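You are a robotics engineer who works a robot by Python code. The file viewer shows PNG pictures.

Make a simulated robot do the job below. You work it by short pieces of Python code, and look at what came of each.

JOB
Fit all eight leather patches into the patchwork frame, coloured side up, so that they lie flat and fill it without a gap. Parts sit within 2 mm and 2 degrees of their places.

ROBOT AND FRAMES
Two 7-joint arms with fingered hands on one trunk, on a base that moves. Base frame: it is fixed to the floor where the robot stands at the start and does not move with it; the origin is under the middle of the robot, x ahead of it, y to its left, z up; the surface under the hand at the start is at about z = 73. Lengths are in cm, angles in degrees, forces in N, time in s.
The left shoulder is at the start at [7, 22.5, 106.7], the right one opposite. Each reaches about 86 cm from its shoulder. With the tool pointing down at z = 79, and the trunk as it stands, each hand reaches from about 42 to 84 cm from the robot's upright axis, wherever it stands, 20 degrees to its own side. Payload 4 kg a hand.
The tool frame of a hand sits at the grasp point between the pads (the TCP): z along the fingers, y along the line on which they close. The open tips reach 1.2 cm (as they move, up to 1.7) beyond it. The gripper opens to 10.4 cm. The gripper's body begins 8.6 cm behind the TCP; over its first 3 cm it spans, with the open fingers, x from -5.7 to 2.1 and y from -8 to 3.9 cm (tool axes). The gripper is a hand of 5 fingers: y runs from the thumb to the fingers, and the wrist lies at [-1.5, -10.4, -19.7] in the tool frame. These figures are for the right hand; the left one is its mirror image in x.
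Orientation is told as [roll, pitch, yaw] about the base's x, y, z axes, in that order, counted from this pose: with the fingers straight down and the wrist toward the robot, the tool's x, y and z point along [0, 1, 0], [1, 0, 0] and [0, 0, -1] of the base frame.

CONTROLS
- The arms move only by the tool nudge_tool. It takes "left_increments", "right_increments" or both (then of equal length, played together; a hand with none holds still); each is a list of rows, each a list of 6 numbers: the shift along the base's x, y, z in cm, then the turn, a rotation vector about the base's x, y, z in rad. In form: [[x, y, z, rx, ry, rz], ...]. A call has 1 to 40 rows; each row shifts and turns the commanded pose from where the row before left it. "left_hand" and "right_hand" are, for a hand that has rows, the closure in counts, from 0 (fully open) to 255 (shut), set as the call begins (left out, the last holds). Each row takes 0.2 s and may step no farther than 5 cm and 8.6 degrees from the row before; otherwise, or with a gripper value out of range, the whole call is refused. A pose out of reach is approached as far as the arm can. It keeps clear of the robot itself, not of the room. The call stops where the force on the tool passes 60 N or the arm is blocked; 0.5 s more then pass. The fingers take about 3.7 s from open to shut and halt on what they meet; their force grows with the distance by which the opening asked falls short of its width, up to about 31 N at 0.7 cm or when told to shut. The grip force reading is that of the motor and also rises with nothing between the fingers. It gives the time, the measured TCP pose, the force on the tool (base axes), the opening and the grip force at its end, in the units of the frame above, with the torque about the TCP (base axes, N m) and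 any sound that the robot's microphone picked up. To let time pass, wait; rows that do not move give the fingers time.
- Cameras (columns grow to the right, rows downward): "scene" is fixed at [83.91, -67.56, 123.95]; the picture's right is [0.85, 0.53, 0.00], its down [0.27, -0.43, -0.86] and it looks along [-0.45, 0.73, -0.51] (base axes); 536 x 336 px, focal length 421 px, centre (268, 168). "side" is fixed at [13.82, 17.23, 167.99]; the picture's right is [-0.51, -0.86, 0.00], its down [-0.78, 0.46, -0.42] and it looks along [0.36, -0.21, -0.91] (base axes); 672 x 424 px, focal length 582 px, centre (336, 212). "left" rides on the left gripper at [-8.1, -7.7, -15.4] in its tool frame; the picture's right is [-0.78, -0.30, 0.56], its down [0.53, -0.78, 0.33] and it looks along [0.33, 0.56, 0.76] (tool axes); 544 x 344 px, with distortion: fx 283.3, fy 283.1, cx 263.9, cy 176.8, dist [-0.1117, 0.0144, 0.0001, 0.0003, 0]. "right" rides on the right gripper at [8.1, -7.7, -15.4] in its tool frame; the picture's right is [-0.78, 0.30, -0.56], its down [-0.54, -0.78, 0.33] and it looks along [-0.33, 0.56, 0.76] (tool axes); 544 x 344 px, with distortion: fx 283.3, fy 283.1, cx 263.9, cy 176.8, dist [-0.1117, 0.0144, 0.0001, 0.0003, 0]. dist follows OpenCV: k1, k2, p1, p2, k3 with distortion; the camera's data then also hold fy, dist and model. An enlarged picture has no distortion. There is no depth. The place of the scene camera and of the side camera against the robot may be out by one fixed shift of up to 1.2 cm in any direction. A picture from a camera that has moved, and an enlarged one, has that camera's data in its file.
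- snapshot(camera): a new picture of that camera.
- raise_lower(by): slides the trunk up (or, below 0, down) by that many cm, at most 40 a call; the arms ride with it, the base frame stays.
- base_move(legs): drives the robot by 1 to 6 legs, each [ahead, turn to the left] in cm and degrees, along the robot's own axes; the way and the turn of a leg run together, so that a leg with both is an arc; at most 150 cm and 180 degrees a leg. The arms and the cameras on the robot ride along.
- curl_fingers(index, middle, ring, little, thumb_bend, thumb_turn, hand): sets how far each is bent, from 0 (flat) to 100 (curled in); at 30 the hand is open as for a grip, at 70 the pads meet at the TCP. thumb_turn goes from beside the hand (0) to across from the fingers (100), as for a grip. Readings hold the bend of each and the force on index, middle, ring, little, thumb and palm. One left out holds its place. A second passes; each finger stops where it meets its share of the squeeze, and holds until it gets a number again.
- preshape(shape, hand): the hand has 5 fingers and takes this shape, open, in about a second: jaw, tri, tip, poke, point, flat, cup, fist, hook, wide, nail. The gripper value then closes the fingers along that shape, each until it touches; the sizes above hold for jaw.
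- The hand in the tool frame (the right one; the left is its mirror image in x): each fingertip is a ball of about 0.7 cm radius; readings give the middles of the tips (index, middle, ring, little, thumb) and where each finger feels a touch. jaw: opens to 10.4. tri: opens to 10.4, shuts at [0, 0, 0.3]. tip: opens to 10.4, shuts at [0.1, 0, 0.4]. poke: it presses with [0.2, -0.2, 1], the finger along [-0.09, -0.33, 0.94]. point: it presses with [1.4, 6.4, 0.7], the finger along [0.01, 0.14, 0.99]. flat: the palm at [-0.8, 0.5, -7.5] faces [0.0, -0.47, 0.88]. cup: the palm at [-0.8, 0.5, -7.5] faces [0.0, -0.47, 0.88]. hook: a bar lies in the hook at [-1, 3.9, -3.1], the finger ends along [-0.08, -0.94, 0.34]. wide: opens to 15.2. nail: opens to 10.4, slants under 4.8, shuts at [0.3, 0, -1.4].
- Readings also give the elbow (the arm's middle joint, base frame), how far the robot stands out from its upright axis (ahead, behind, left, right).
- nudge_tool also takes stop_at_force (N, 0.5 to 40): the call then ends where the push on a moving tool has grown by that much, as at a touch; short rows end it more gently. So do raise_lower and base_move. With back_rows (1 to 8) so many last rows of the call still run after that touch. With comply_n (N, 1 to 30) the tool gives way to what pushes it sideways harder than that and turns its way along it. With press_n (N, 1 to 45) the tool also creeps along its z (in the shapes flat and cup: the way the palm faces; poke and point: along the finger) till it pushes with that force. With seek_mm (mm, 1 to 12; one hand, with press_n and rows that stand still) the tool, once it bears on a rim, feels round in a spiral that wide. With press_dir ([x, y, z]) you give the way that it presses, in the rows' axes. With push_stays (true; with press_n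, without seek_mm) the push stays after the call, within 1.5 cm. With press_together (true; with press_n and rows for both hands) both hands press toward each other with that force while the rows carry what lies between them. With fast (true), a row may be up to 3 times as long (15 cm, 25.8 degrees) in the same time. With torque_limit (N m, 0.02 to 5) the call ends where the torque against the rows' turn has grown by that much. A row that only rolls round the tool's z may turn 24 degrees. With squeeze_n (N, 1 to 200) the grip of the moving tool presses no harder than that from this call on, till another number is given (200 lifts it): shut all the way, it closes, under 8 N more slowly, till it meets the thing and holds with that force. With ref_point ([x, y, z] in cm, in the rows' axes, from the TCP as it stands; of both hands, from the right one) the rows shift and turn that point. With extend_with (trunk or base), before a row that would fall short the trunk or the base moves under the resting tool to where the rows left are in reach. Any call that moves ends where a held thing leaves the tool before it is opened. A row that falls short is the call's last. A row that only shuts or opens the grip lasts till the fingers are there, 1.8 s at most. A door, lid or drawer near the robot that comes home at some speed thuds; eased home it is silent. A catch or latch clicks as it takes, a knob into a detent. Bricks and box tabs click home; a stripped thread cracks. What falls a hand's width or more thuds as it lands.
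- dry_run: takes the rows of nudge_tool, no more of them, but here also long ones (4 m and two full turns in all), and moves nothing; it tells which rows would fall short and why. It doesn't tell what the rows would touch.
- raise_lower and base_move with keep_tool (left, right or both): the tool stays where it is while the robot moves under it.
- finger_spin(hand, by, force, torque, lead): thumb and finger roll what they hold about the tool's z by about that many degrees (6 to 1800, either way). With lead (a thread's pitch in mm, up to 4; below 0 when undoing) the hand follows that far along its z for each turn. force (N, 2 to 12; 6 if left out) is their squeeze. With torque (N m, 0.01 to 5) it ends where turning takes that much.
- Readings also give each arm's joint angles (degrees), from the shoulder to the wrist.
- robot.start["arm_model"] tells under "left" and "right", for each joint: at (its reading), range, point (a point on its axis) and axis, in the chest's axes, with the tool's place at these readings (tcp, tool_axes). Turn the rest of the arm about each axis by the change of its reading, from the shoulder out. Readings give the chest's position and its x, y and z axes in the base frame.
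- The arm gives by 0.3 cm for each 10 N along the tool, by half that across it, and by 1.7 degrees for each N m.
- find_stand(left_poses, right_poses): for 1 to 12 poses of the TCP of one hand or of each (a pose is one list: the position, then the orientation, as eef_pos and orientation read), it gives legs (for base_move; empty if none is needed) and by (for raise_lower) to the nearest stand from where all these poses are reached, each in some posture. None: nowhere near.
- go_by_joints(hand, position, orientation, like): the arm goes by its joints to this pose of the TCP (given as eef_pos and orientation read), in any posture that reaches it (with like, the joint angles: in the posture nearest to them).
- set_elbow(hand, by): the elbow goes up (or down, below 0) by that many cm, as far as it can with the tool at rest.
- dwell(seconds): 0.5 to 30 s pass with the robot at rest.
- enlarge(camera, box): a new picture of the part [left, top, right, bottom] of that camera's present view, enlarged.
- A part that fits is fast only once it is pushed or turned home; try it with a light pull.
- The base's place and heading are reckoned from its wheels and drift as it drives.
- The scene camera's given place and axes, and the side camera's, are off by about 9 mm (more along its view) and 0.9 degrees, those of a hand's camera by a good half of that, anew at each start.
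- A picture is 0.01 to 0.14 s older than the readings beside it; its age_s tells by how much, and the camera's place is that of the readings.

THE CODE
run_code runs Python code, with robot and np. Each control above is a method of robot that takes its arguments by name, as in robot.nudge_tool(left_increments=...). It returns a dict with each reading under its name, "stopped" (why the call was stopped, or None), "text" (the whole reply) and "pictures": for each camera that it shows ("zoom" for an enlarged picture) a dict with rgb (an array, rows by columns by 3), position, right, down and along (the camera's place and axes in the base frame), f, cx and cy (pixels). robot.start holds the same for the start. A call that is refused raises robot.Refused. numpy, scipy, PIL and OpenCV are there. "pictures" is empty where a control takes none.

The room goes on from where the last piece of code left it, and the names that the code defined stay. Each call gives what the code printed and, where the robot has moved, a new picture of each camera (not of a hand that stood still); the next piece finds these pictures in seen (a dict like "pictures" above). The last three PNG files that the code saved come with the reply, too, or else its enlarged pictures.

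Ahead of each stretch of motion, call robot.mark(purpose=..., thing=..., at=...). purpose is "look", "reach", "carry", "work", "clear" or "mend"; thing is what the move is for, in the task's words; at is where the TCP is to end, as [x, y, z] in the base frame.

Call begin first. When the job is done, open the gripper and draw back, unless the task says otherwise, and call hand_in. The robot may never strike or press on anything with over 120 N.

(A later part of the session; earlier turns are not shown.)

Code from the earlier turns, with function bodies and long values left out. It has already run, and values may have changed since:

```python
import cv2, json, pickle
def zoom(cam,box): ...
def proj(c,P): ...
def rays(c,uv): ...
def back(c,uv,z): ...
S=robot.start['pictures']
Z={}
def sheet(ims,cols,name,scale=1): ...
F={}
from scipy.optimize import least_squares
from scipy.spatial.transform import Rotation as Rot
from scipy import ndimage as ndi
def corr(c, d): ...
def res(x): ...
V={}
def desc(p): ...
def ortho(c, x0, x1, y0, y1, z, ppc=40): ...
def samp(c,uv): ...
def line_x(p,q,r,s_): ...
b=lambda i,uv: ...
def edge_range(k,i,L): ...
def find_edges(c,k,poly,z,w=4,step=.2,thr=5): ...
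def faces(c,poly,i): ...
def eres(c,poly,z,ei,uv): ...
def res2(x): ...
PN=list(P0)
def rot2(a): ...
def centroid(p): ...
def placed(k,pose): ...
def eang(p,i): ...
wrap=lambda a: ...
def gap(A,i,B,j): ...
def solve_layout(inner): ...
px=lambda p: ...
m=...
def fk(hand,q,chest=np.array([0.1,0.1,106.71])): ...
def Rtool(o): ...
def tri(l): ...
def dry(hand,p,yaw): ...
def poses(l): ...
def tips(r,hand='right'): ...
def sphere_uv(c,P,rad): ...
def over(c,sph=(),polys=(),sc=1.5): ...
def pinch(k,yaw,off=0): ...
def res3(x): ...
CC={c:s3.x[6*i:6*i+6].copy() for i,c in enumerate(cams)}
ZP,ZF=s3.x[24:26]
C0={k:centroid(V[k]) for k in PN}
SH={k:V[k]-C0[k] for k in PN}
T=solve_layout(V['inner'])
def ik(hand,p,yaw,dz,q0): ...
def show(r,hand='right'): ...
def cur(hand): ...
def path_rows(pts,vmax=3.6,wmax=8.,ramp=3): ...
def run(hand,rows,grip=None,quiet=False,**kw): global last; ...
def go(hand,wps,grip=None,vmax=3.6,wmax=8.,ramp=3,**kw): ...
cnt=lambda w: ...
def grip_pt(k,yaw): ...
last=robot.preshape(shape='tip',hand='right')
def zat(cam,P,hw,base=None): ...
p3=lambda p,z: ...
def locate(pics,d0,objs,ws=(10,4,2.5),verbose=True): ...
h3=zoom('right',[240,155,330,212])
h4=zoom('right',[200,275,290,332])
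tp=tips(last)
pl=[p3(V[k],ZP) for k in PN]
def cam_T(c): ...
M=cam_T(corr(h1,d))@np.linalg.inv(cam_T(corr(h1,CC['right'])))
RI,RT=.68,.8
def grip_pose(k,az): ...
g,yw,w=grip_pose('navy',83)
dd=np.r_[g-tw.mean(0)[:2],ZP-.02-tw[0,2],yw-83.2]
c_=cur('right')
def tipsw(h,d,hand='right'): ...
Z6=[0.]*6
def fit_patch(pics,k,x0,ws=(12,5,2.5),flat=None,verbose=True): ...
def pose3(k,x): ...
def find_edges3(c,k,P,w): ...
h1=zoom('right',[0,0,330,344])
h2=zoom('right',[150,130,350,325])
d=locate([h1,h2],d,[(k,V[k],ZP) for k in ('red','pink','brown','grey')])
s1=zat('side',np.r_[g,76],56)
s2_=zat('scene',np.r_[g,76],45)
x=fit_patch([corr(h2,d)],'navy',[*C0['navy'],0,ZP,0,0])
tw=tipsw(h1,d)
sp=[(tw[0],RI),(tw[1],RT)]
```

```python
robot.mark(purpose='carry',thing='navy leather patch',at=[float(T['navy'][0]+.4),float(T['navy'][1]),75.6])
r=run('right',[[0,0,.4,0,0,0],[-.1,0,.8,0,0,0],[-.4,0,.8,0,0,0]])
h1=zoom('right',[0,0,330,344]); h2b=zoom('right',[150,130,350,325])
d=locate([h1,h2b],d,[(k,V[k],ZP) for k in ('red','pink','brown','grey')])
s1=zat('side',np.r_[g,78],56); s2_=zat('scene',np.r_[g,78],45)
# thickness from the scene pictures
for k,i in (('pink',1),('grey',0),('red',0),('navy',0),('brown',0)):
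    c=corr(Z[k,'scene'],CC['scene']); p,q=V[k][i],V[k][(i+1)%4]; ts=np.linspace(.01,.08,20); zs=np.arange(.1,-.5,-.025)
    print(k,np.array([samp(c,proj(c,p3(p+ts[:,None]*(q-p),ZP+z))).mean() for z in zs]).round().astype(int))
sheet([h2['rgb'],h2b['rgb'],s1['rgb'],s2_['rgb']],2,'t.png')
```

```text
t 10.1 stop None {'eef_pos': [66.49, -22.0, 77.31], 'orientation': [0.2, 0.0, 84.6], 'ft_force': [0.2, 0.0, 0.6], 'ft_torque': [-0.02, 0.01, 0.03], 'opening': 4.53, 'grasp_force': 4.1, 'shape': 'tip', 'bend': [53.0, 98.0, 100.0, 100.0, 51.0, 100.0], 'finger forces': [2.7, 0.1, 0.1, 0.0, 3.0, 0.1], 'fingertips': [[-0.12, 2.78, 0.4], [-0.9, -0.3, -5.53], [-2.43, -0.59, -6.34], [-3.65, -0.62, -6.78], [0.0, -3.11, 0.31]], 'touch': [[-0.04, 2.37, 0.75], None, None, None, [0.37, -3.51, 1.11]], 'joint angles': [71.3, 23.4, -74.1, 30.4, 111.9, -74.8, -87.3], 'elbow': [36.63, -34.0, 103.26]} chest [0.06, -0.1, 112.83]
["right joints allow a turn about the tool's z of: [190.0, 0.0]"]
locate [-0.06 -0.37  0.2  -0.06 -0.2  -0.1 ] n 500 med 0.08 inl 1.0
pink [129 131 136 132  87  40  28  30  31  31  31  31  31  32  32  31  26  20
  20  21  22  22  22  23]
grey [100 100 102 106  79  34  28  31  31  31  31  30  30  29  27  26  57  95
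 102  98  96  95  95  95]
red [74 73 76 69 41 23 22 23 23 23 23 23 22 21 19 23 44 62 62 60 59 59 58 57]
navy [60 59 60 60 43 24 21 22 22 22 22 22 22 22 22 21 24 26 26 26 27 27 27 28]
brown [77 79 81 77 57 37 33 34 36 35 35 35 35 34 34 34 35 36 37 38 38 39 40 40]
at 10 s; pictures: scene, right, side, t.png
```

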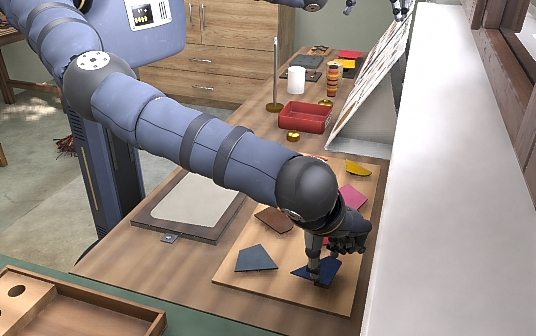

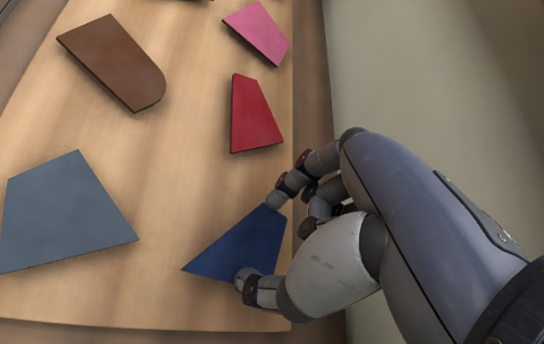

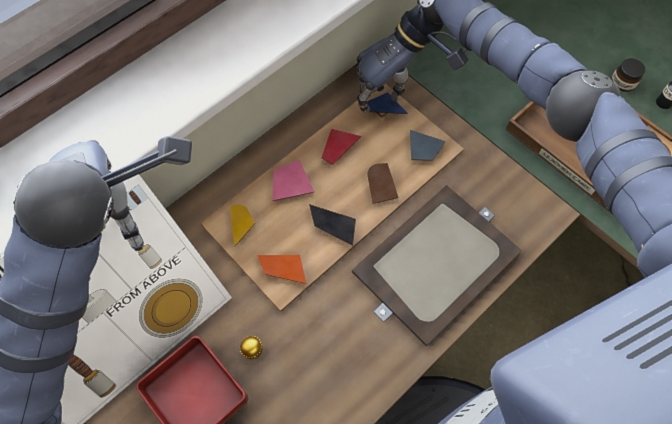

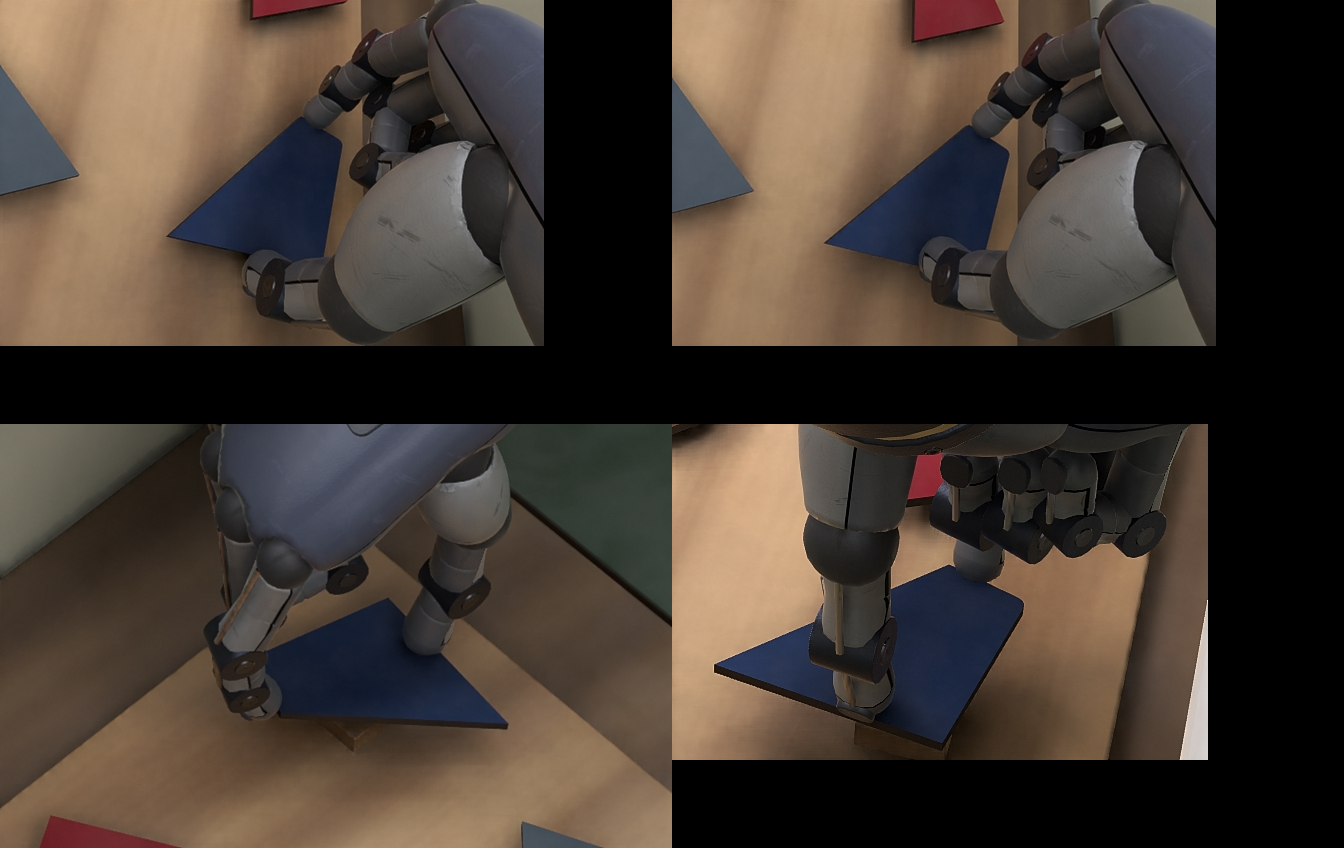

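```python
TH=.3
r_=robot.enlarge(camera='right',box=[150,130,350,325]); h2c=r_['pictures']['zoom']; print(r_['text'])
s1=zat('side',np.r_[g,77],56); s2_=zat('scene',np.r_[g,77],45)
print(np.abs(cv2.GaussianBlur(h2c['rgb'],(5,5),1).astype(int)-cv2.GaussianBlur(h2b['rgb'],(5,5),1)).max())
pics=[corr(h2c,d),corr(s1,CC['side']),corr(s2_,CC['scene'])]
x=fit_patch(pics,'navy',[66.1,-22.9,-2,76.5,3,0],ws=(20,10,5,2.5))
tw=tipsw(h1,d); sp=[(tw[0],RI),(tw[1],RT)]; print(tw)
sheet([over(c,sp,[pose3('navy',x)],1.2) for c in pics],2,'t.png')
```

```text
1.69 times; it has an f, cx and cy of its own
16
fit navy [ 66.042 -22.943  -2.537  76.486   4.766   0.853] n 261 med 0.17 inl 0.76
[[ 66.72631271 -19.30675484  76.97825347]
 [ 66.05763718 -25.15990695  77.06816109]]
at 10 s; pictures: t.png
```

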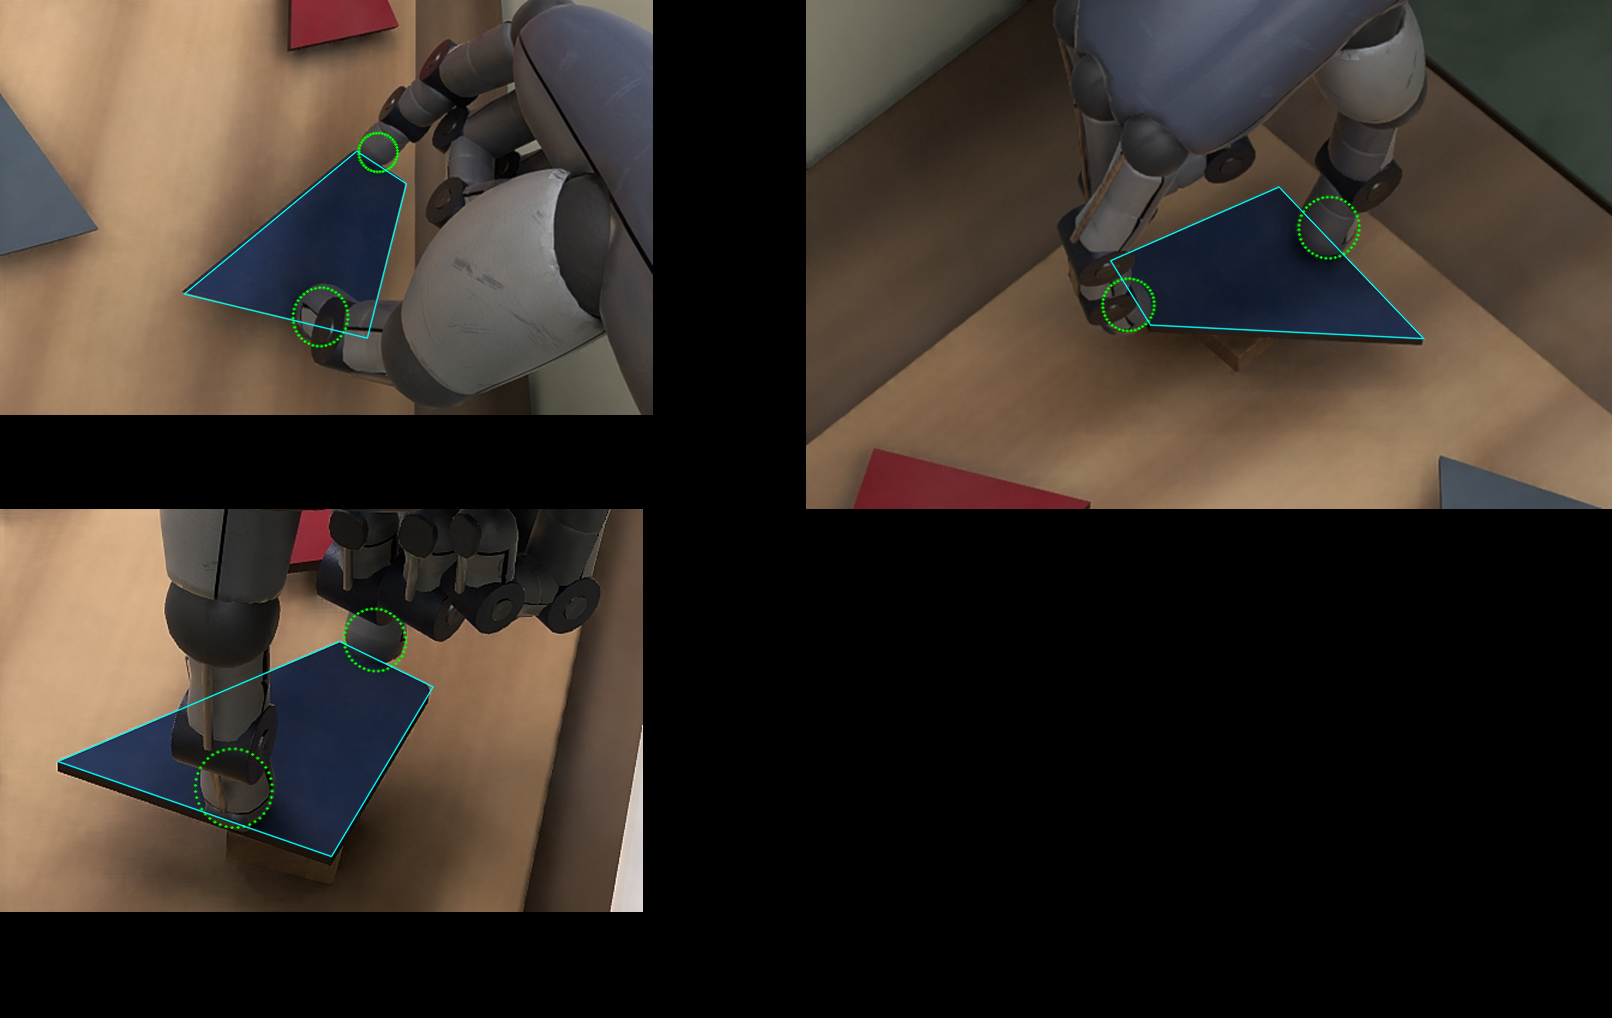

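```python
robot.mark(purpose='mend',thing='navy leather patch',at=[66.9,-22.0,75.2])
r=run('right',[[.35,.3,-.55,0,0,0],[.15,.1,-.5,0,0,0],[0,0,-.3,0,0,0]],quiet=True); print(r['right_eef_pos'],r['right_opening'])
r=run('right',[Z6],grip=76)
h1=zoom('right',[0,0,330,344]); h2=zoom('right',[150,130,350,325])
d=locate([h1,h2],d,[(k,V[k],ZP) for k in ('red','pink','brown','grey')])
s1=zat('side',np.r_[g,76],56); s2_=zat('scene',np.r_[g,76],45)
pics=[corr(h2,d),corr(s1,CC['side']),corr(s2_,CC['scene'])]
x=fit_patch(pics,'navy',[66.6,-22.5,-2,ZP,0,0],ws=(20,10,5,2.5))
tw=tipsw(h1,d); sp=[(tw[0],RI),(tw[1],RT)]; print(tw)
sheet([over(c,sp,[pose3('navy',x)],1.2) for c in pics],2,'t.png')
```

```text
[67.02, -21.49, 76.0] 4.53
t 12.3 stop None {'eef_pos': [67.05, -21.5, 76.04], 'orientation': [0.2, -0.1, 84.6], 'ft_force': [0.6, -0.4, -0.2], 'mean force': [0.02, -0.24, 0.06], 'ft_torque': [0.0, 0.0, -0.01], 'opening': 7.15, 'grasp_force': 0.0, 'shape': 'tip', 'bend': [42.0, 93.0, 96.0, 97.0, 43.0, 100.0], 'finger forces': [0.0, 0.1, 0.0, 0.1, 0.0, 0.0], 'fingertips': [[0.0, 4.31, 0.43], [-0.87, -0.4, -4.78], [-2.48, -0.75, -5.63], [-3.65, -0.86, -6.26], [0.02, -4.49, 0.3]], 'joint angles': [71.3, 18.9, -73.5, 21.9, 111.9, -75.6, -91.6], 'elbow': [37.19, -31.74, 103.16]} chest [0.03, -0.13, 112.83]
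["right joints allow a turn about the tool's z of: [50.0, 0.0]"]
locate [-0.18 -0.41  0.14 -0.12 -0.22 -0.06] n 480 med 0.08 inl 1.0
fit navy [ 6.6524e+01 -2.2564e+01 -2.4650e+00  7.5014e+01  9.0000e-03  9.4000e-02] n 280 med 0.09 inl 0.91
[[ 67.17566161 -17.31690008  75.66470042]
 [ 66.3250509  -26.07585373  75.78508476]]
at 12 s; pictures: scene, right, side, t.png
```

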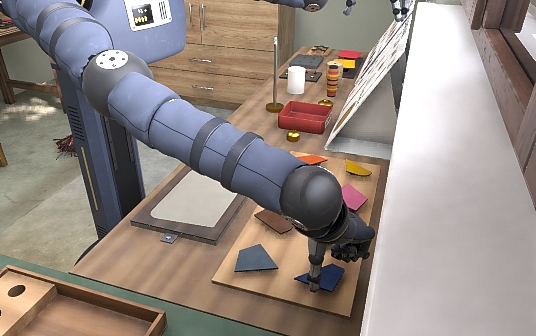

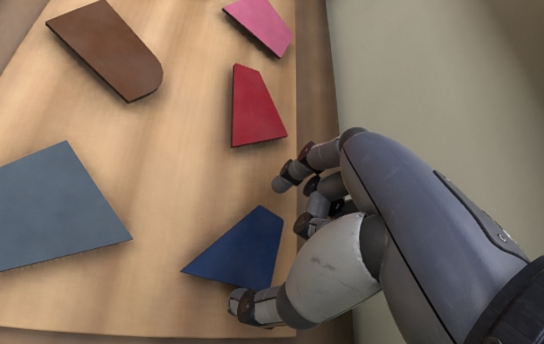

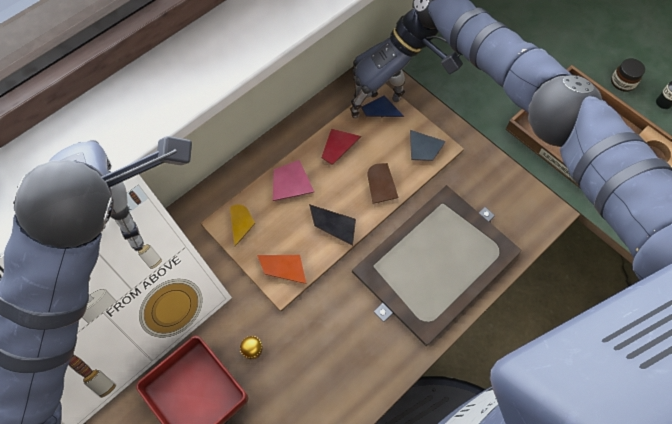

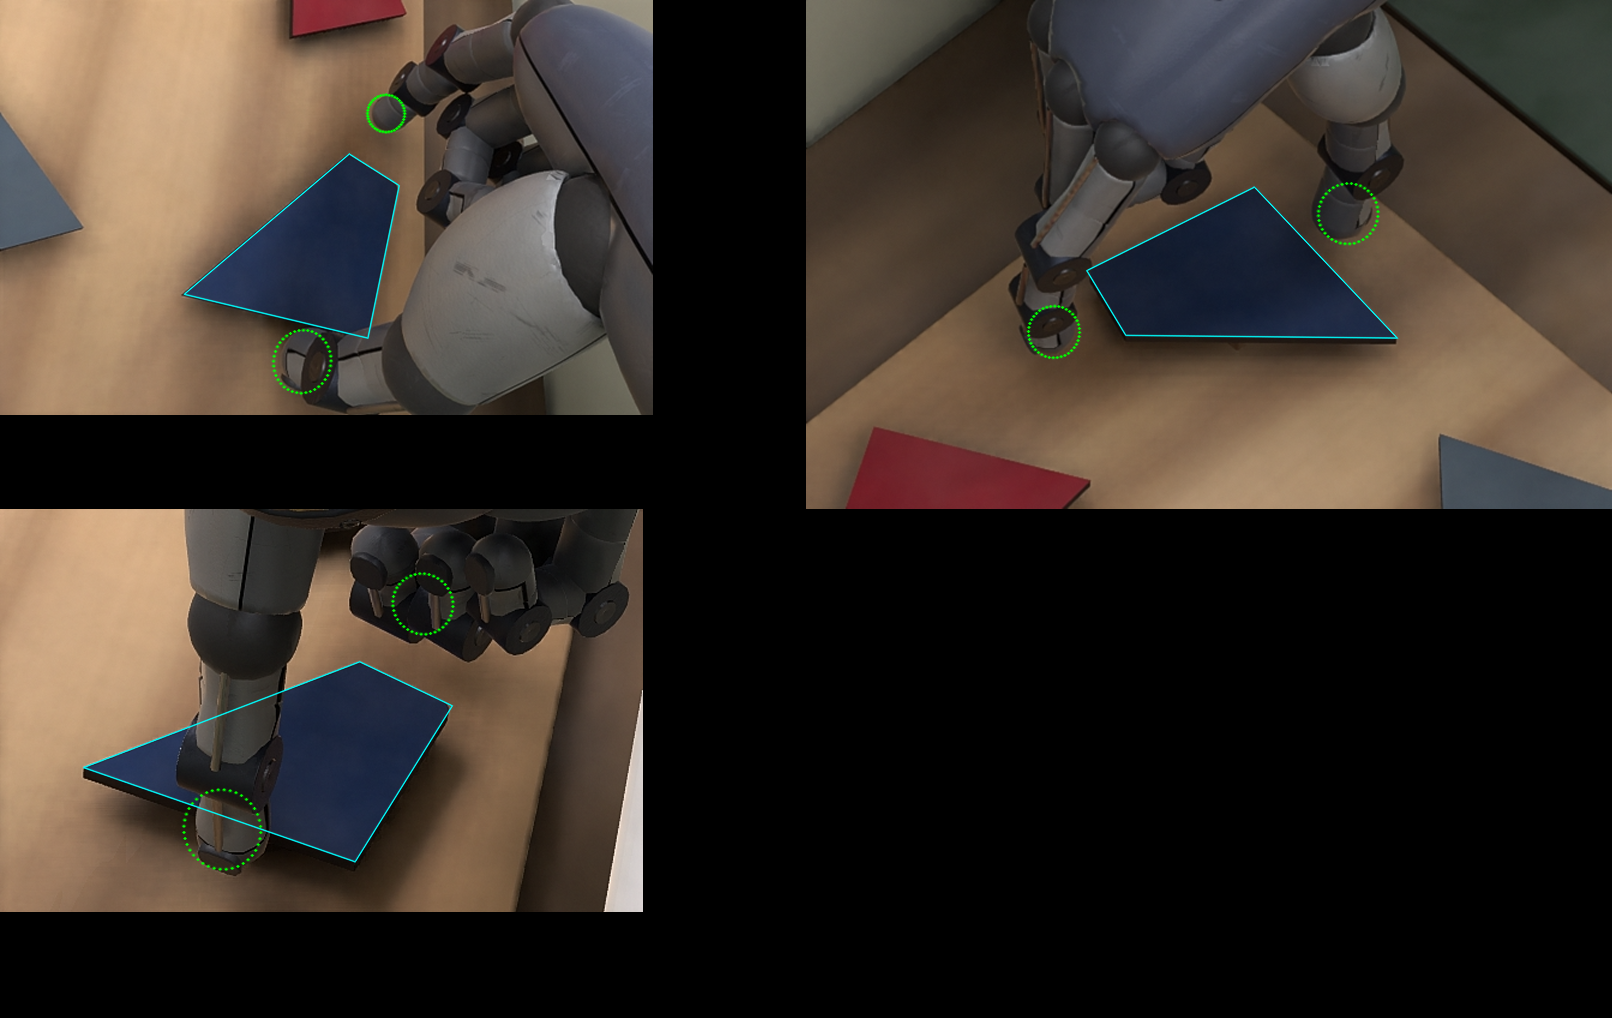

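```python
g0,yw,w=grip_pose('navy',84.5); g=x[:2]+rot2(x[2])@(g0-C0['navy']); print(g,yw+x[2])
dd=np.r_[g-tw.mean(0)[:2],ZP-.14-tw[0,2]]; print(dd)
r=run('right',[[*(dd*[.7,.7,.5]),0,0,0],[*(dd*[.3,.3,.5]),0,0,0]],quiet=True)
h1=zoom('right',[0,0,330,344]); d=locate([h1],d,[(k,V[k],ZP) for k in ('red','pink','brown','grey')]); tw=tipsw(h1,d); print(tw.round(2),tw.mean(0)[:2]-g)
if tw[0,2]<ZP-.02:
    r=run('right',[Z6],grip=255,squeeze_n=4)
```

```text
[ 66.65887797 -22.16282446] 83.81004492318637
[-0.09147829 -0.46644755 -0.78838403]
locate [-0.13 -0.37  0.17 -0.22 -0.16 -0.08] n 420 med 0.08 inl 1.0
[[ 67.13 -17.96  74.79]
 [ 66.27 -26.72  74.92]] [ 0.040448   -0.17338562]
t 14.6 stop None {'eef_pos': [66.91, -22.11, 75.15], 'orientation': [0.2, -0.1, 84.6], 'ft_force': [-0.2, -0.2, 0.4], 'mean force': [-0.19, 0.09, 0.09], 'ft_torque': [0.02, 0.03, -0.02], 'opening': 5.42, 'grasp_force': 4.1, 'shape': 'tip', 'bend': [49.0, 96.0, 98.0, 99.0, 49.0, 100.0], 'finger forces': [3.5, 0.1, 0.0, 0.1, 3.6, 0.0], 'fingertips': [[0.03, 3.41, 0.41], [-0.87, -0.4, -5.2], [-2.49, -0.73, -6.02], [-3.6, -0.72, -6.62], [0.03, -3.44, 0.29]], 'touch': [[0.05, 2.93, 0.43], None, None, None, [0.12, -2.88, 0.42]], 'joint angles': [71.0, 17.8, -73.0, 18.7, 111.9, -76.0, -94.0], 'elbow': [37.4, -30.72, 102.85]} chest [0.03, -0.13, 112.83]
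["right joints allow a turn about the tool's z of: [50.0, 0.0]"]
at 15 s; pictures: scene, right, side, 788_zoom.png
```

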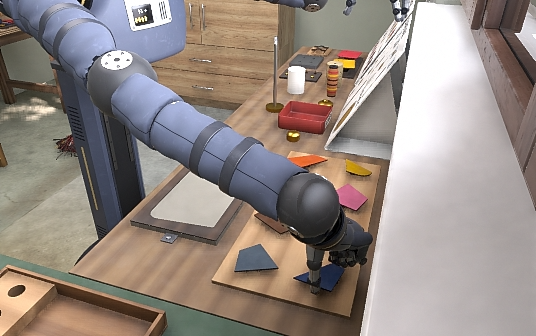

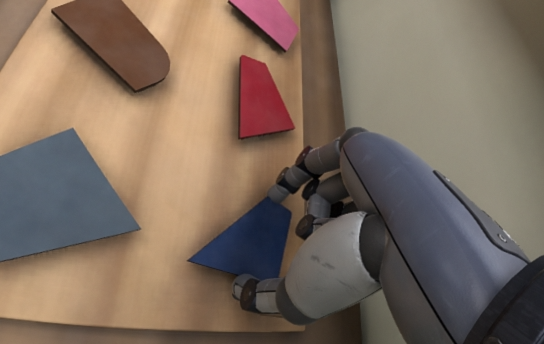

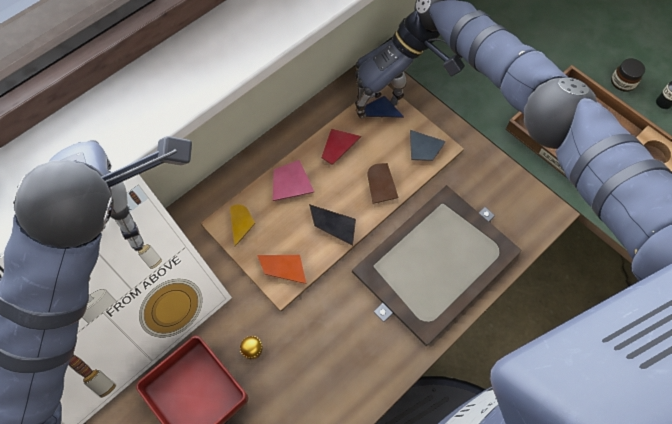

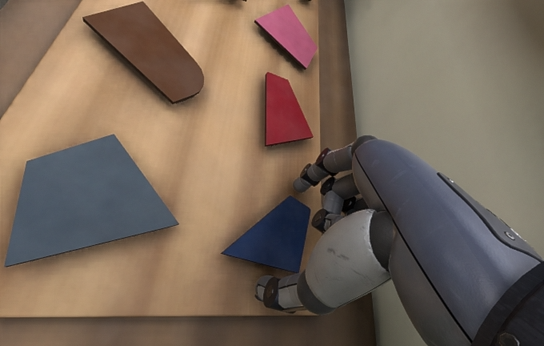

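```python
c_=cur('right'); rot=T['navy'][2]-x[2]
tg=T['navy'][:2]+rot2(rot)@(g-x[:2]); print(tg,c_[3]+rot)
robot.mark(purpose='carry',thing='navy leather patch',at=[float(tg[0]),float(tg[1]),75.6])
r=go('right',[c_+[0,0,4.5,0],[*tg,79.5,c_[3]+rot],[*tg,76.6,c_[3]+rot]],vmax=3,ramp=4)
h1=zoom('right',[0,60,400,344]); h2=zoom('right',[150,130,350,325])
s1=zat('side',np.r_[tg,76],56); s2_=zat('scene',np.r_[tg,76],45)
fl=[p3(V['inner'],ZF),p3(V['outer'],ZF)]
sheet([over(corr(h1,CC['right']),[],pl+fl),over(corr(h2,CC['right']),[],fl),over(corr(s1,CC['side']),[],fl,1.2),over(corr(s2_,CC['scene']),[],fl)],2,'t.png')
```

```text
[ 40.54971991 -20.12993532] 12.096754817193457
t 17.9 stop None {'eef_pos': [40.47, -20.02, 76.68], 'orientation': [0.1, -0.2, 12.7], 'ft_force': [-0.4, 0.0, 0.1], 'ft_torque': [0.0, 0.05, 0.01], 'opening': 5.39, 'grasp_force': 4.2, 'shape': 'tip', 'bend': [49.0, 98.0, 99.0, 100.0, 49.0, 100.0], 'finger forces': [3.7, 0.0, 0.0, 0.1, 3.4, 0.1], 'fingertips': [[0.03, 3.41, 0.41], [-0.99, -0.38, -5.43], [-2.52, -0.65, -6.19], [-3.59, -0.64, -6.68], [0.03, -3.44, 0.29]], 'touch': [[0.13, 2.9, 0.39], None, None, None, [0.13, -2.9, 0.35]], 'joint angles': [53.0, 65.9, -87.4, 134.1, 21.5, -62.1, 71.0], 'elbow': [19.29, -51.68, 103.73]} chest [0.03, -0.13, 112.82]
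["right joints allow a turn about the tool's z of: [100.0, -240.0]"]
at 18 s; pictures: scene, right, side, t.png
```

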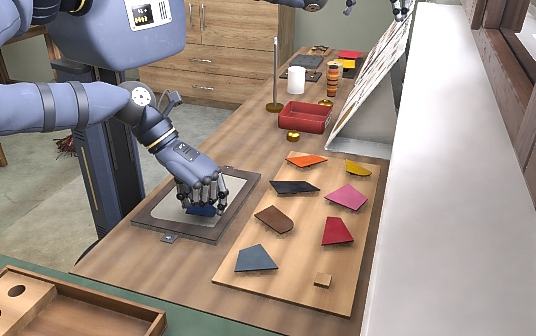

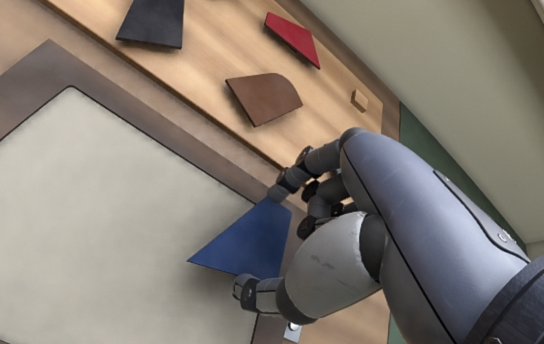

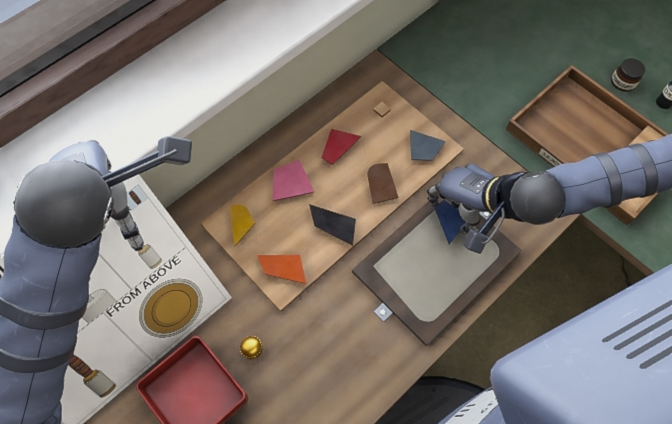

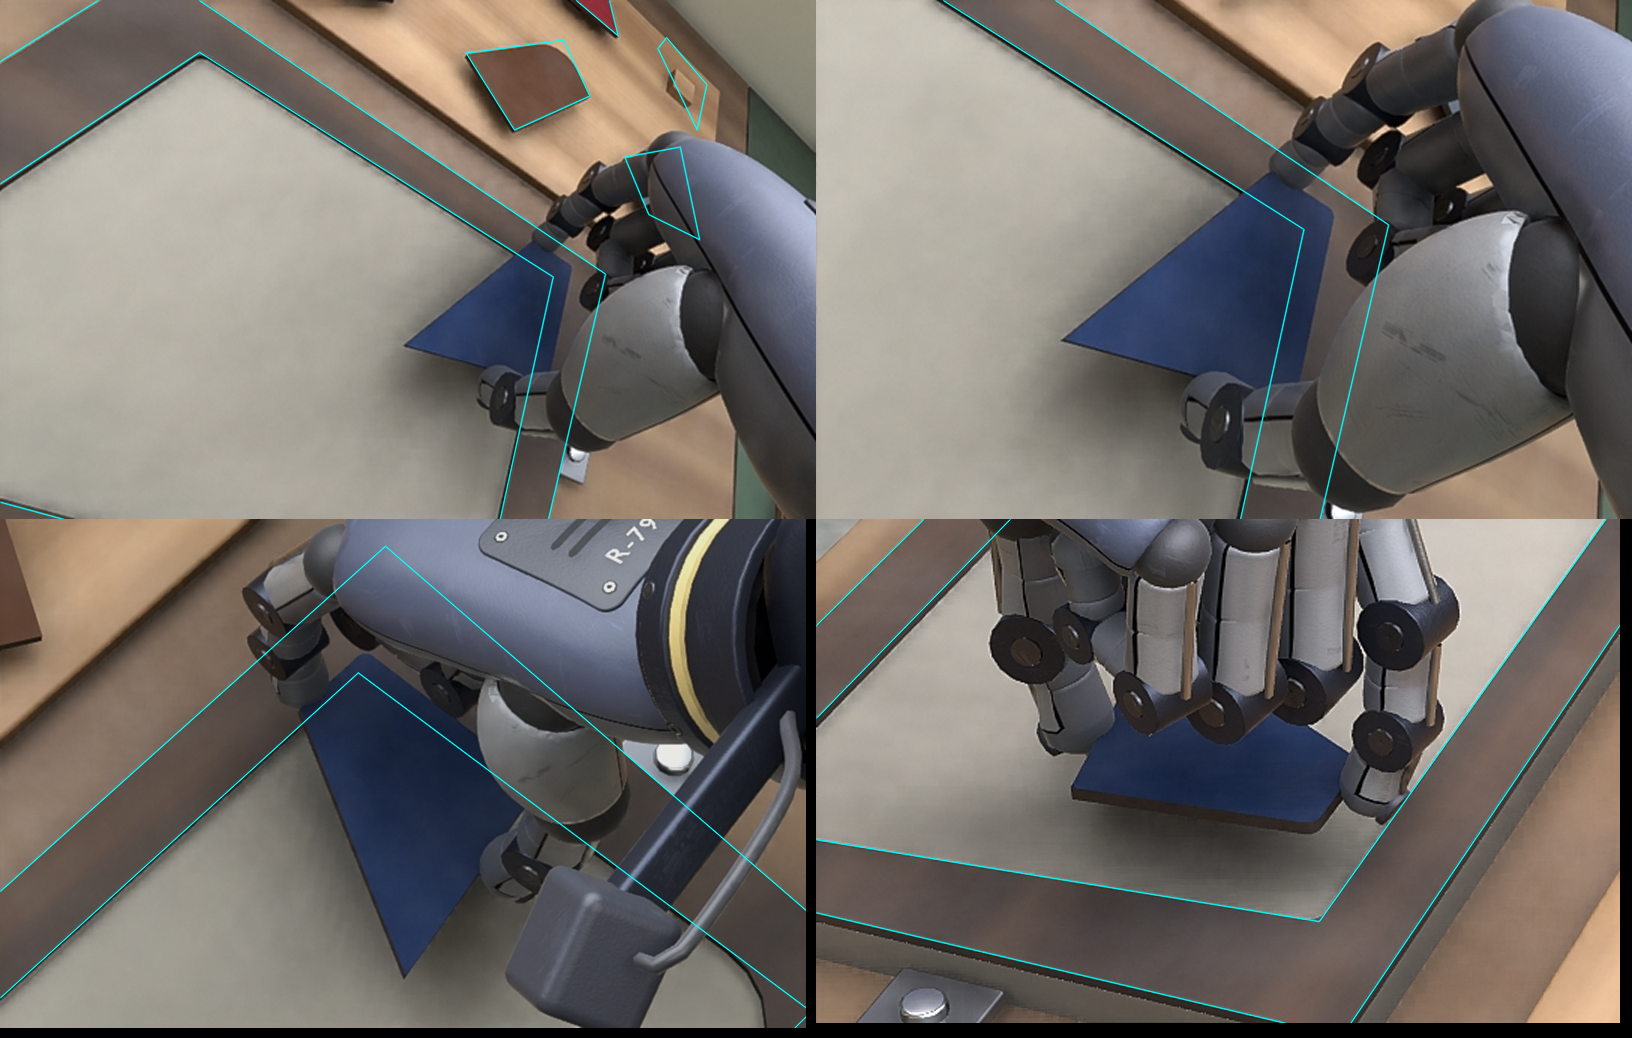

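```python
import time
SIDEC=np.array([38,30,27.])
def edges2(c,k,P,w,step=.2,top_only=False,thr=3.):
    """returns edge index, level (0 top,1 bottom), uv"""
    H,W=c['rgb'].shape[:2]; out=[]; th={'inner':.2,'outer':.2}.get(k,TH)
    if 'im32' not in c: c['im32']=c['rgb'].astype(np.float32)
    ss=np.arange(-w-3,w+3.01,.25)
    for i in range(4):
        p,q=P[i],P[(i+1)%4]; L=np.linalg.norm(q-p); u=(q-p)/L; nw=np.array([-u[1],u[0],0])*(-1 if k=='inner' else 1)
        a,b=edge_range(k,i,L)
        if b-a<step: continue
        ts=np.arange(a+step/2,b-step/2+1e-6,step); sub=np.linspace(-step/2,step/2,7)
        fc=(c['position']-p)@nw>0
        for lev in ((0,1) if fc else (0,)):
            if lev and (top_only or k=='outer'): continue
            X=p+(ts[:,None]+sub)[...,None]*u-[0,0,th*lev]
            uv=proj(c,X.reshape(-1,3)).reshape(len(ts),7,2)
            ok=((uv>w+4)&(uv<[W-w-4,H-w-4])).all((1,2))&((X[:,3]-c['position'])@c['along']>3)
            if not ok.any(): continue
            X=X[ok]; uv=uv[ok]
            dd=uv[0,-1]-uv[0,0]; dd/=np.linalg.norm(dd); n=np.array([-dd[1],dd[0]])
            if (proj(c,X[0,3]+.1*nw)[0]-uv[0,3])@n<0: n=-n
            ap=abs((proj(c,X[len(X)//2,3]-[0,0,th])[0]-uv[len(X)//2,3])@n)
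            G=(uv[:,:,None,:]+ss[:,None]*n-.5).astype(np.float32).reshape(-1,len(ss),2)
            pr=cv2.remap(c['im32'],G[...,0],G[...,1],cv2.INTER_LINEAR).reshape(len(X),7,len(ss),3).mean(1)
            gr=ndi.gaussian_filter1d(pr,2.5,axis=1,order=1,mode='nearest')*4
            dark=k in('navy','black','inner','brown','outer')
            if fc and ap<3:
                if dark and lev==0: continue
                if not dark and lev==1: continue
            if not fc: gm=np.linalg.norm(gr,axis=2)
            elif lev: gm=gr.sum(2)/1.73
            else:
                v=SIDEC-np.median(pr[:,:6].reshape(-1,3),axis=0); gm=gr@(v/np.linalg.norm(v))
            for t in range(len(X)):
                gg=gm[t]; m=gg[12:-12].max()
                pk=np.where((gg[12:-12]>=gg[11:-13])&(gg[12:-12]>gg[13:-11])&(gg[12:-12]>max(thr,(.95 if lev else .35)*m)))[0]+12
                if not len(pk): continue
                j=pk[0]; o=.5*(gg[j-1]-gg[j+1])/(gg[j-1]-2*gg[j]+gg[j+1])
                out.append((i,lev,*(uv[t,3]+(ss[j]+.25*o)*n)))
    return np.array(out).reshape(-1,4)
def eres2(c,k,P,E):
    th={'inner':.2,'outer':.2}.get(k,TH); i=E[:,0].astype(int); dz=E[:,1:2]*[0,0,th]
    n=np.cross(P[i]-dz-c['position'],P[(i+1)%4]-dz-c['position'])
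    return (rays(c,E[:,2:])*n).sum(1)/np.hypot(n@c['right'],n@c['down'])*c['f']
def tiles(hand):
    xs=[0,130,260] if hand=='right' else [124,254,384]
    return [zoom(hand,[x,y,x+160,y+116]) for x in xs for y in (0,114,228)]
ONB=set(PN)-{'navy'}; DONE={}
def refs(skip=None):
    return [(k,p3(V[k],ZP),False) for k in ONB if k!=skip]+[('outer',p3(V['outer'],ZF),True),('inner',p3(V['inner'],ZF),len(DONE)>0)]+[(k,pose3(k,v),True) for k,v in DONE.items() if k!=skip]
def locate2(pics,d0,objs,ws=(14,6,2.5)):
    d=d0.copy()
    for w in ws:
        EE=[]
        for c in pics:
            cc=corr(c,d); l=[(k,P,edges2(cc,k,P,w,step=.3,top_only=to)) for k,P,to in objs]
            EE.append((c,[e for e in l if len(e[2])]))
        def f(x):
            o=[(x-d0)/.15]
            for c,l in EE:
                cc=corr(c,x); o+=[eres2(cc,k,P,E) for k,P,E in l]
            return np.concatenate(o)
        o=least_squares(f,d,loss='cauchy',f_scale=w/4); d=o.x
    print('locate',d.round(2),'n',len(o.fun),'med',np.median(np.abs(o.fun)).round(2),'inl',(np.abs(o.fun)<1).mean().round(2))
    return d
def fit2(pics,k,x0,ws=(14,7,3,2),flat=False,top_only=False):
    x=np.array(x0,float); x0=x.copy()
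    for w in ws:
        P=pose3(k,x); EE=[(c,edges2(c,k,P,w,top_only=top_only)) for c in pics]; EE=[e for e in EE if len(e[1])]
        sg=np.array([1,1,10,.3,2,2.]) if not flat else np.array([1,1,10,1e-4,1e-3,1e-3])
        def f(x):
            P=pose3(k,x); r=np.concatenate([eres2(c,k,P,E) for c,E in EE]); s=w/4
            return np.r_[np.sign(r)*s*np.sqrt(np.log1p((r/s)**2)),(x-x0)/sg]
        o=least_squares(f,x,x_scale=[1,1,10,1,10,10]); x=o.x
    print('fit',k,np.round(x,3).tolist(),'n',len(o.fun),'med',np.median(np.abs(o.fun)).round(2),'inl',(np.abs(o.fun)<.6).mean().round(2),'| off target',np.round([x[0]-T[k][0],x[1]-T[k][1],wrap(x[2]-T[k][2]),x[3]-ZS],3).tolist())
    return x
ZS=ZF+.1
def views(hand,P,d0,skip=None):
    tl=tiles(hand); d=locate2(tl,d0,refs(skip))
    hv=corr(zat(hand,P,95),d)
    return d,[corr(c,d) for c in tl],[hv,corr(zat('side',P,56,S['side']),CC['side']),corr(zat('scene',P,45,S['scene']),CC['scene'])],tl[0]
t0=time.time()
d,tl,vs,raw=views('right',np.r_[tg,76.5],CC['right'])
x=fit2(tl+vs[1:],'navy',[*T['navy'],76.5,0,0]); x_=fit2(tl,'navy',x); x_=fit2(vs[1:],'navy',x)
tw=tipsw(raw,d); sp=[(tw[0],RI),(tw[1],RT)]; print(tw,time.time()-t0)
sheet([over(c,sp,[pose3('navy',x)]+fl,1.2) for c in vs],2,'t.png')
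```

```text
locate [ 0.01 -0.36  0.29 -0.08 -0.21 -0.17] n 640 med 0.11 inl 0.98
fit navy [39.953, -19.751, -75.291, 76.459, -0.223, -0.792] n 333 med 0.13 inl 0.94 | off target [-0.174, 0.371, -0.323, 1.986]
fit navy [39.953, -19.752, -75.287, 76.469, 0.084, -0.7] n 120 med 0.06 inl 0.99 | off target [-0.173, 0.37, -0.319, 1.996]
fit navy [39.949, -19.752, -75.26, 76.451, -0.418, -0.886] n 223 med 0.13 inl 0.88 | off target [-0.177, 0.37, -0.292, 1.978]
[[ 43.77047598 -19.2036839   76.315677  ]
 [ 37.09002641 -20.71975229  76.41582725]] 7.23467755317688
at 18 s; pictures: t.png
```

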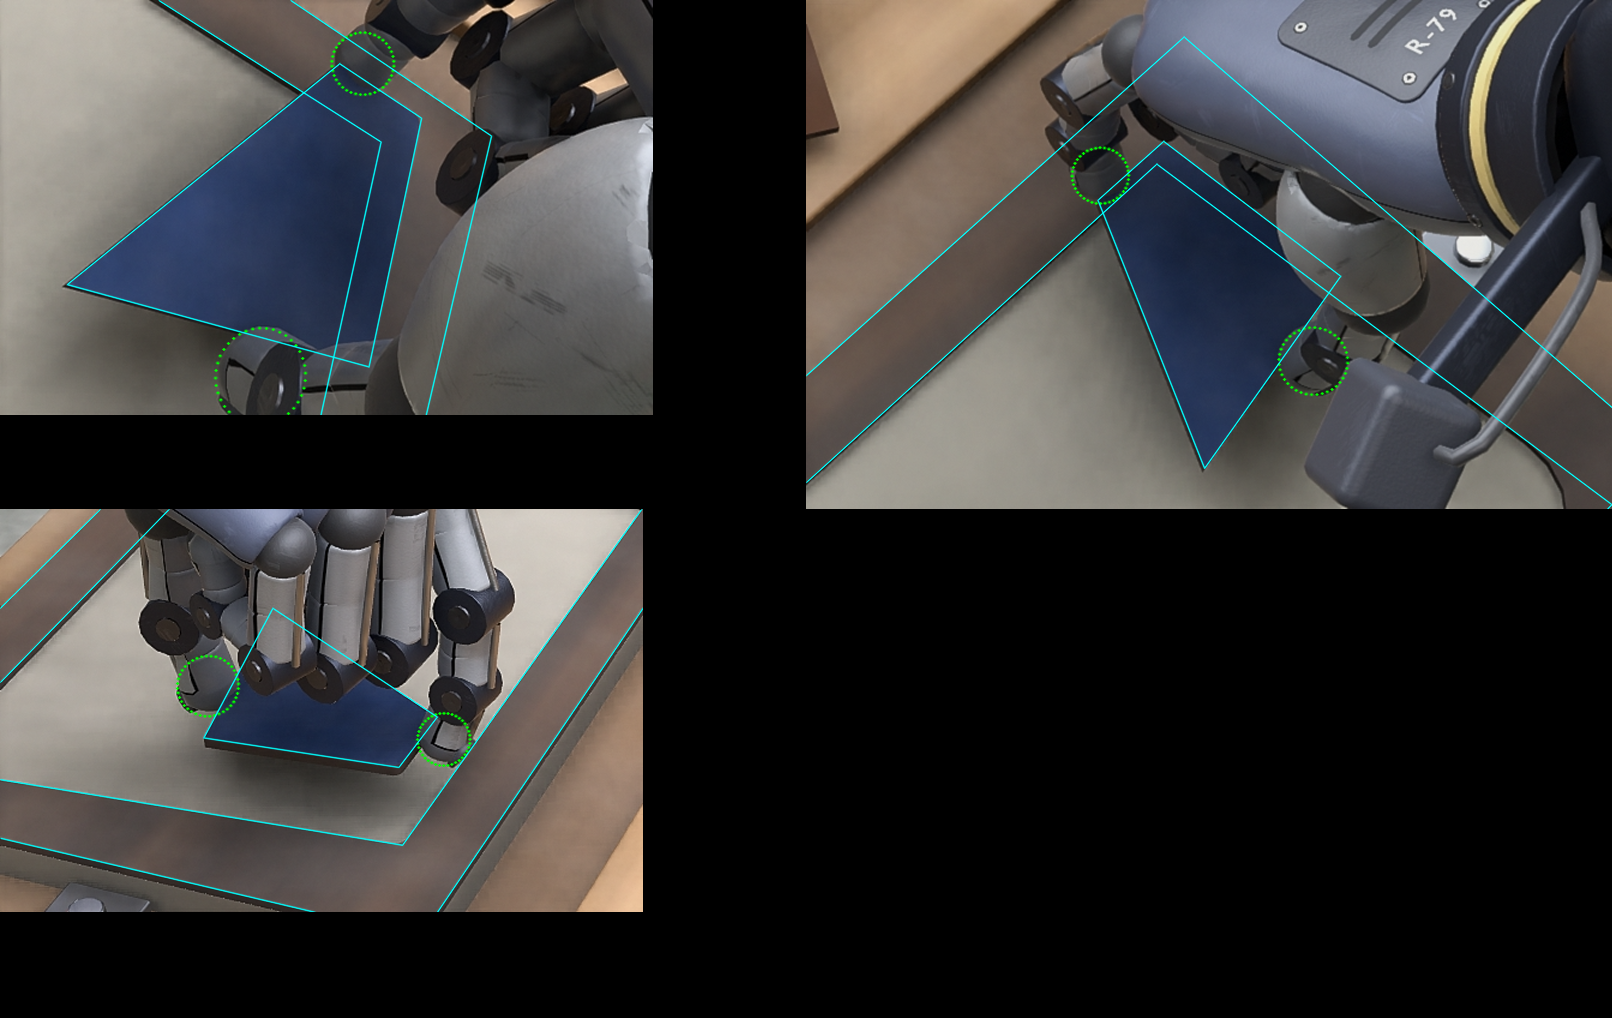

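```python
allp=[corr(c,CC[k[0]]) for k,c in F.items()]+tl
def refit_poly(k,pics,z,w=2):
    P=p3(V[k],z); EE=[(c,edges2(c,k,P,w)) for c in pics]; EE=[e for e in EE if len(e[1])]
    f=lambda v:np.concatenate([eres2(c,k,p3(v.reshape(4,2),z),E) for c,E in EE]+[(v-V[k].ravel())*3])
    o=least_squares(f,V[k].ravel(),loss='cauchy',f_scale=.5); Pn=o.x.reshape(4,2)
    print(k,(Pn-V[k]).round(3).tolist(),np.median(np.abs(o.fun)).round(2))
    return Pn,EE
Pn,EE=refit_poly('inner',allp,ZF)
for c,E in EE:
    r_=eres2(c,'inner',p3(Pn,ZF),E); print(round(c['f']),[(i,l,int(m.sum()),np.median(r_[m]).round(2).item()) for i in range(4) for l in (0,1) if (m:=(E[:,0]==i)&(E[:,1]==l)).sum()>5])
V['inner']=Pn; print(desc(Pn))
for k in PN:
    Pk,_=refit_poly(k,[corr(c,CC[kk[1]]) for kk,c in Z.items() if kk[0]==k]+(tl if k in ONB else []),ZP)
    if k=='black': V[k]=Pk; SH[k]=Pk-C0[k]
T=solve_layout(V['inner'])
for k in PN: print(k,T[k].round(3))
fl=[p3(V['inner'],ZF),p3(V['outer'],ZF)]
```

```text
inner [[0.002, 0.004], [-0.011, 0.003], [0.01, 0.006], [-0.016, -0.002]] 0.15
3478 [(0, 1, 52, 0.11), (3, 0, 30, -0.15)]
3478 [(0, 1, 56, 0.12), (1, 0, 53, -0.13), (1, 1, 53, 0.07)]
3478 [(0, 1, 9, 0.1), (1, 0, 42, -0.06), (1, 1, 43, 0.15), (2, 0, 27, -0.08)]
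3478 [(2, 0, 45, -0.12), (3, 0, 38, -0.11)]
2050 [(0, 0, 45, -0.13), (1, 0, 53, -0.23), (2, 0, 42, -0.15), (2, 1, 44, 0.45)]
2050 [(0, 0, 69, -0.09), (2, 0, 57, -0.19), (2, 1, 57, 0.39), (3, 0, 53, -0.05), (3, 1, 53, 0.6)]
748 [(0, 1, 56, -0.01), (3, 1, 38, 0.06)]
1000 [(0, 1, 58, -0.14), (1, 1, 28, 0.22)]
668 [(0, 0, 14, -0.16), (0, 1, 14, 0.47), (3, 0, 15, -0.1), (3, 1, 14, 0.66)]
751 [(0, 0, 19, -0.44), (0, 1, 21, 0.27), (3, 0, 11, -0.35), (3, 1, 12, 0.7)]
680 []
755 []
817 [(0, 0, 57, -0.39), (0, 1, 57, 0.32)]
765 [(1, 0, 14, -0.45), (1, 1, 11, 0.44)]
810 []
755 [(1, 0, 15, -0.45), (1, 1, 13, 0.39)]
('L', array([17.57, 13.66, 19.98, 13.66]), 'ang', array([95.1, 95. , 85. , 84.9]), 'A', np.float64(-255.49))
yellow [[0.001, 0.008], [-0.001, -0.007], [0.002, 0.0], [0.001, -0.005]] 0.08
pink [[-0.002, 0.001], [0.001, -0.001], [0.004, -0.0], [0.002, -0.001]] 0.08
red [[-0.001, -0.0], [0.001, 0.001], [0.001, -0.001], [0.003, -0.0]] 0.06
navy [[0.005, 0.001], [0.002, -0.001], [-0.002, -0.0], [-0.001, 0.003]] 0.07
orange [[-0.012, -0.02], [0.001, -0.0], [0.007, -0.002], [0.009, 0.006]] 0.08
black [[-0.002, 0.0], [-0.017, -0.014], [0.0, 0.001], [0.001, -0.002]] 0.07
brown [[-0.001, -0.004], [0.006, -0.001], [0.003, 0.005], [-0.0, 0.008]] 0.07
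grey [[0.007, -0.005], [0.002, 0.001], [0.0, -0.004], [0.004, 0.0]] 0.1
[0.06964068 0.07106174] 0.009202530873231946 0.0035333189130030028
yellow [  30.439   -7.652 -169.961]
pink [ 32.282 -17.029  30.065]
red [ 36.438  -6.821 -99.982]
navy [ 40.125 -20.12  -74.981]
orange [ 39.403 -15.949 120.015]
black [ 31.732 -11.682 -39.972]
brown [  34.244  -22.106 -139.923]
grey [ 39.017 -10.976  65.022]
at 18 s; pictures: none, as the robot has not moved
```

```python
def fine(hand,k,x,dz,bias=(0,0,0),n=3,**kw):
    da=wrap(T[k][2]+bias[2]-x[2]); c_=np.array(last[hand+'_eef_pos'][:2])
    dxy=T[k][:2]+bias[:2]-(c_+rot2(da)@(x[:2]-c_))
    wx={1:[1],2:[.6,.4],3:[.5,.35,.15]}[n]; wz={1:[1],2:[.6,.4],3:[.35,.4,.25]}[n]
    print('step',dxy.round(3),round(dz,3),round(da,2))
    r=run(hand,[[float(dxy[0]*a),float(dxy[1]*a),float(dz*b),0.,0.,float(np.radians(da)*a)] for a,b in zip(wx,wz)],quiet=True,**kw)
    print(r['t'],r[hand+'_eef_pos'],r[hand+'_orientation'],r[hand+'_finger forces'],r.get(hand+'_touch'),r[hand+'_ft_force'])
    return np.r_[T[k][:2]+bias[:2],T[k][2]+bias[2],x[3]+dz,x[4:]]
def measure(hand,k,xg,pic=True,**kw):
    global d,tl,vs,raw,tw
    d,tl,vs,raw=views(hand,np.r_[xg[:2],xg[3]],CC[hand],skip=k)
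    x=fit2(tl+vs[1:],k,xg,**kw); tw=tipsw(raw,d,hand); print('tips',tw.round(2).tolist())
    if pic: sheet([over(c,[(tw[0],RI),(tw[1],RT)],[pose3(k,x)],1.) for c in vs]+[c['rgb'] for c in vs],3,'t.png')
    return x
xg=fine('right','navy',x,-1.0); x=measure('right','navy',xg)
```

```text
step [ 0.174 -0.366] -1.0 0.31
19.0 [40.59, -20.31, 75.8] [0.1, -0.2, 12.8] [3.7, 0.0, 0.0, 0.0, 3.6, 0.0] [[-0.01, 2.9, 0.46], None, None, None, [0.1, -2.87, 0.36]] [0.8, 0.0, 1.3]
locate [ 0.02 -0.48  0.3  -0.24 -0.2  -0.17] n 624 med 0.14 inl 0.95
fit navy [40.066, -20.126, -75.279, 75.475, -0.07, -0.697] n 309 med 0.12 inl 0.89 | off target [-0.059, -0.006, -0.298, 1.002]
tips [[43.93, -19.45, 75.46], [37.25, -20.97, 75.58]]
at 19 s; pictures: scene, right, side
```

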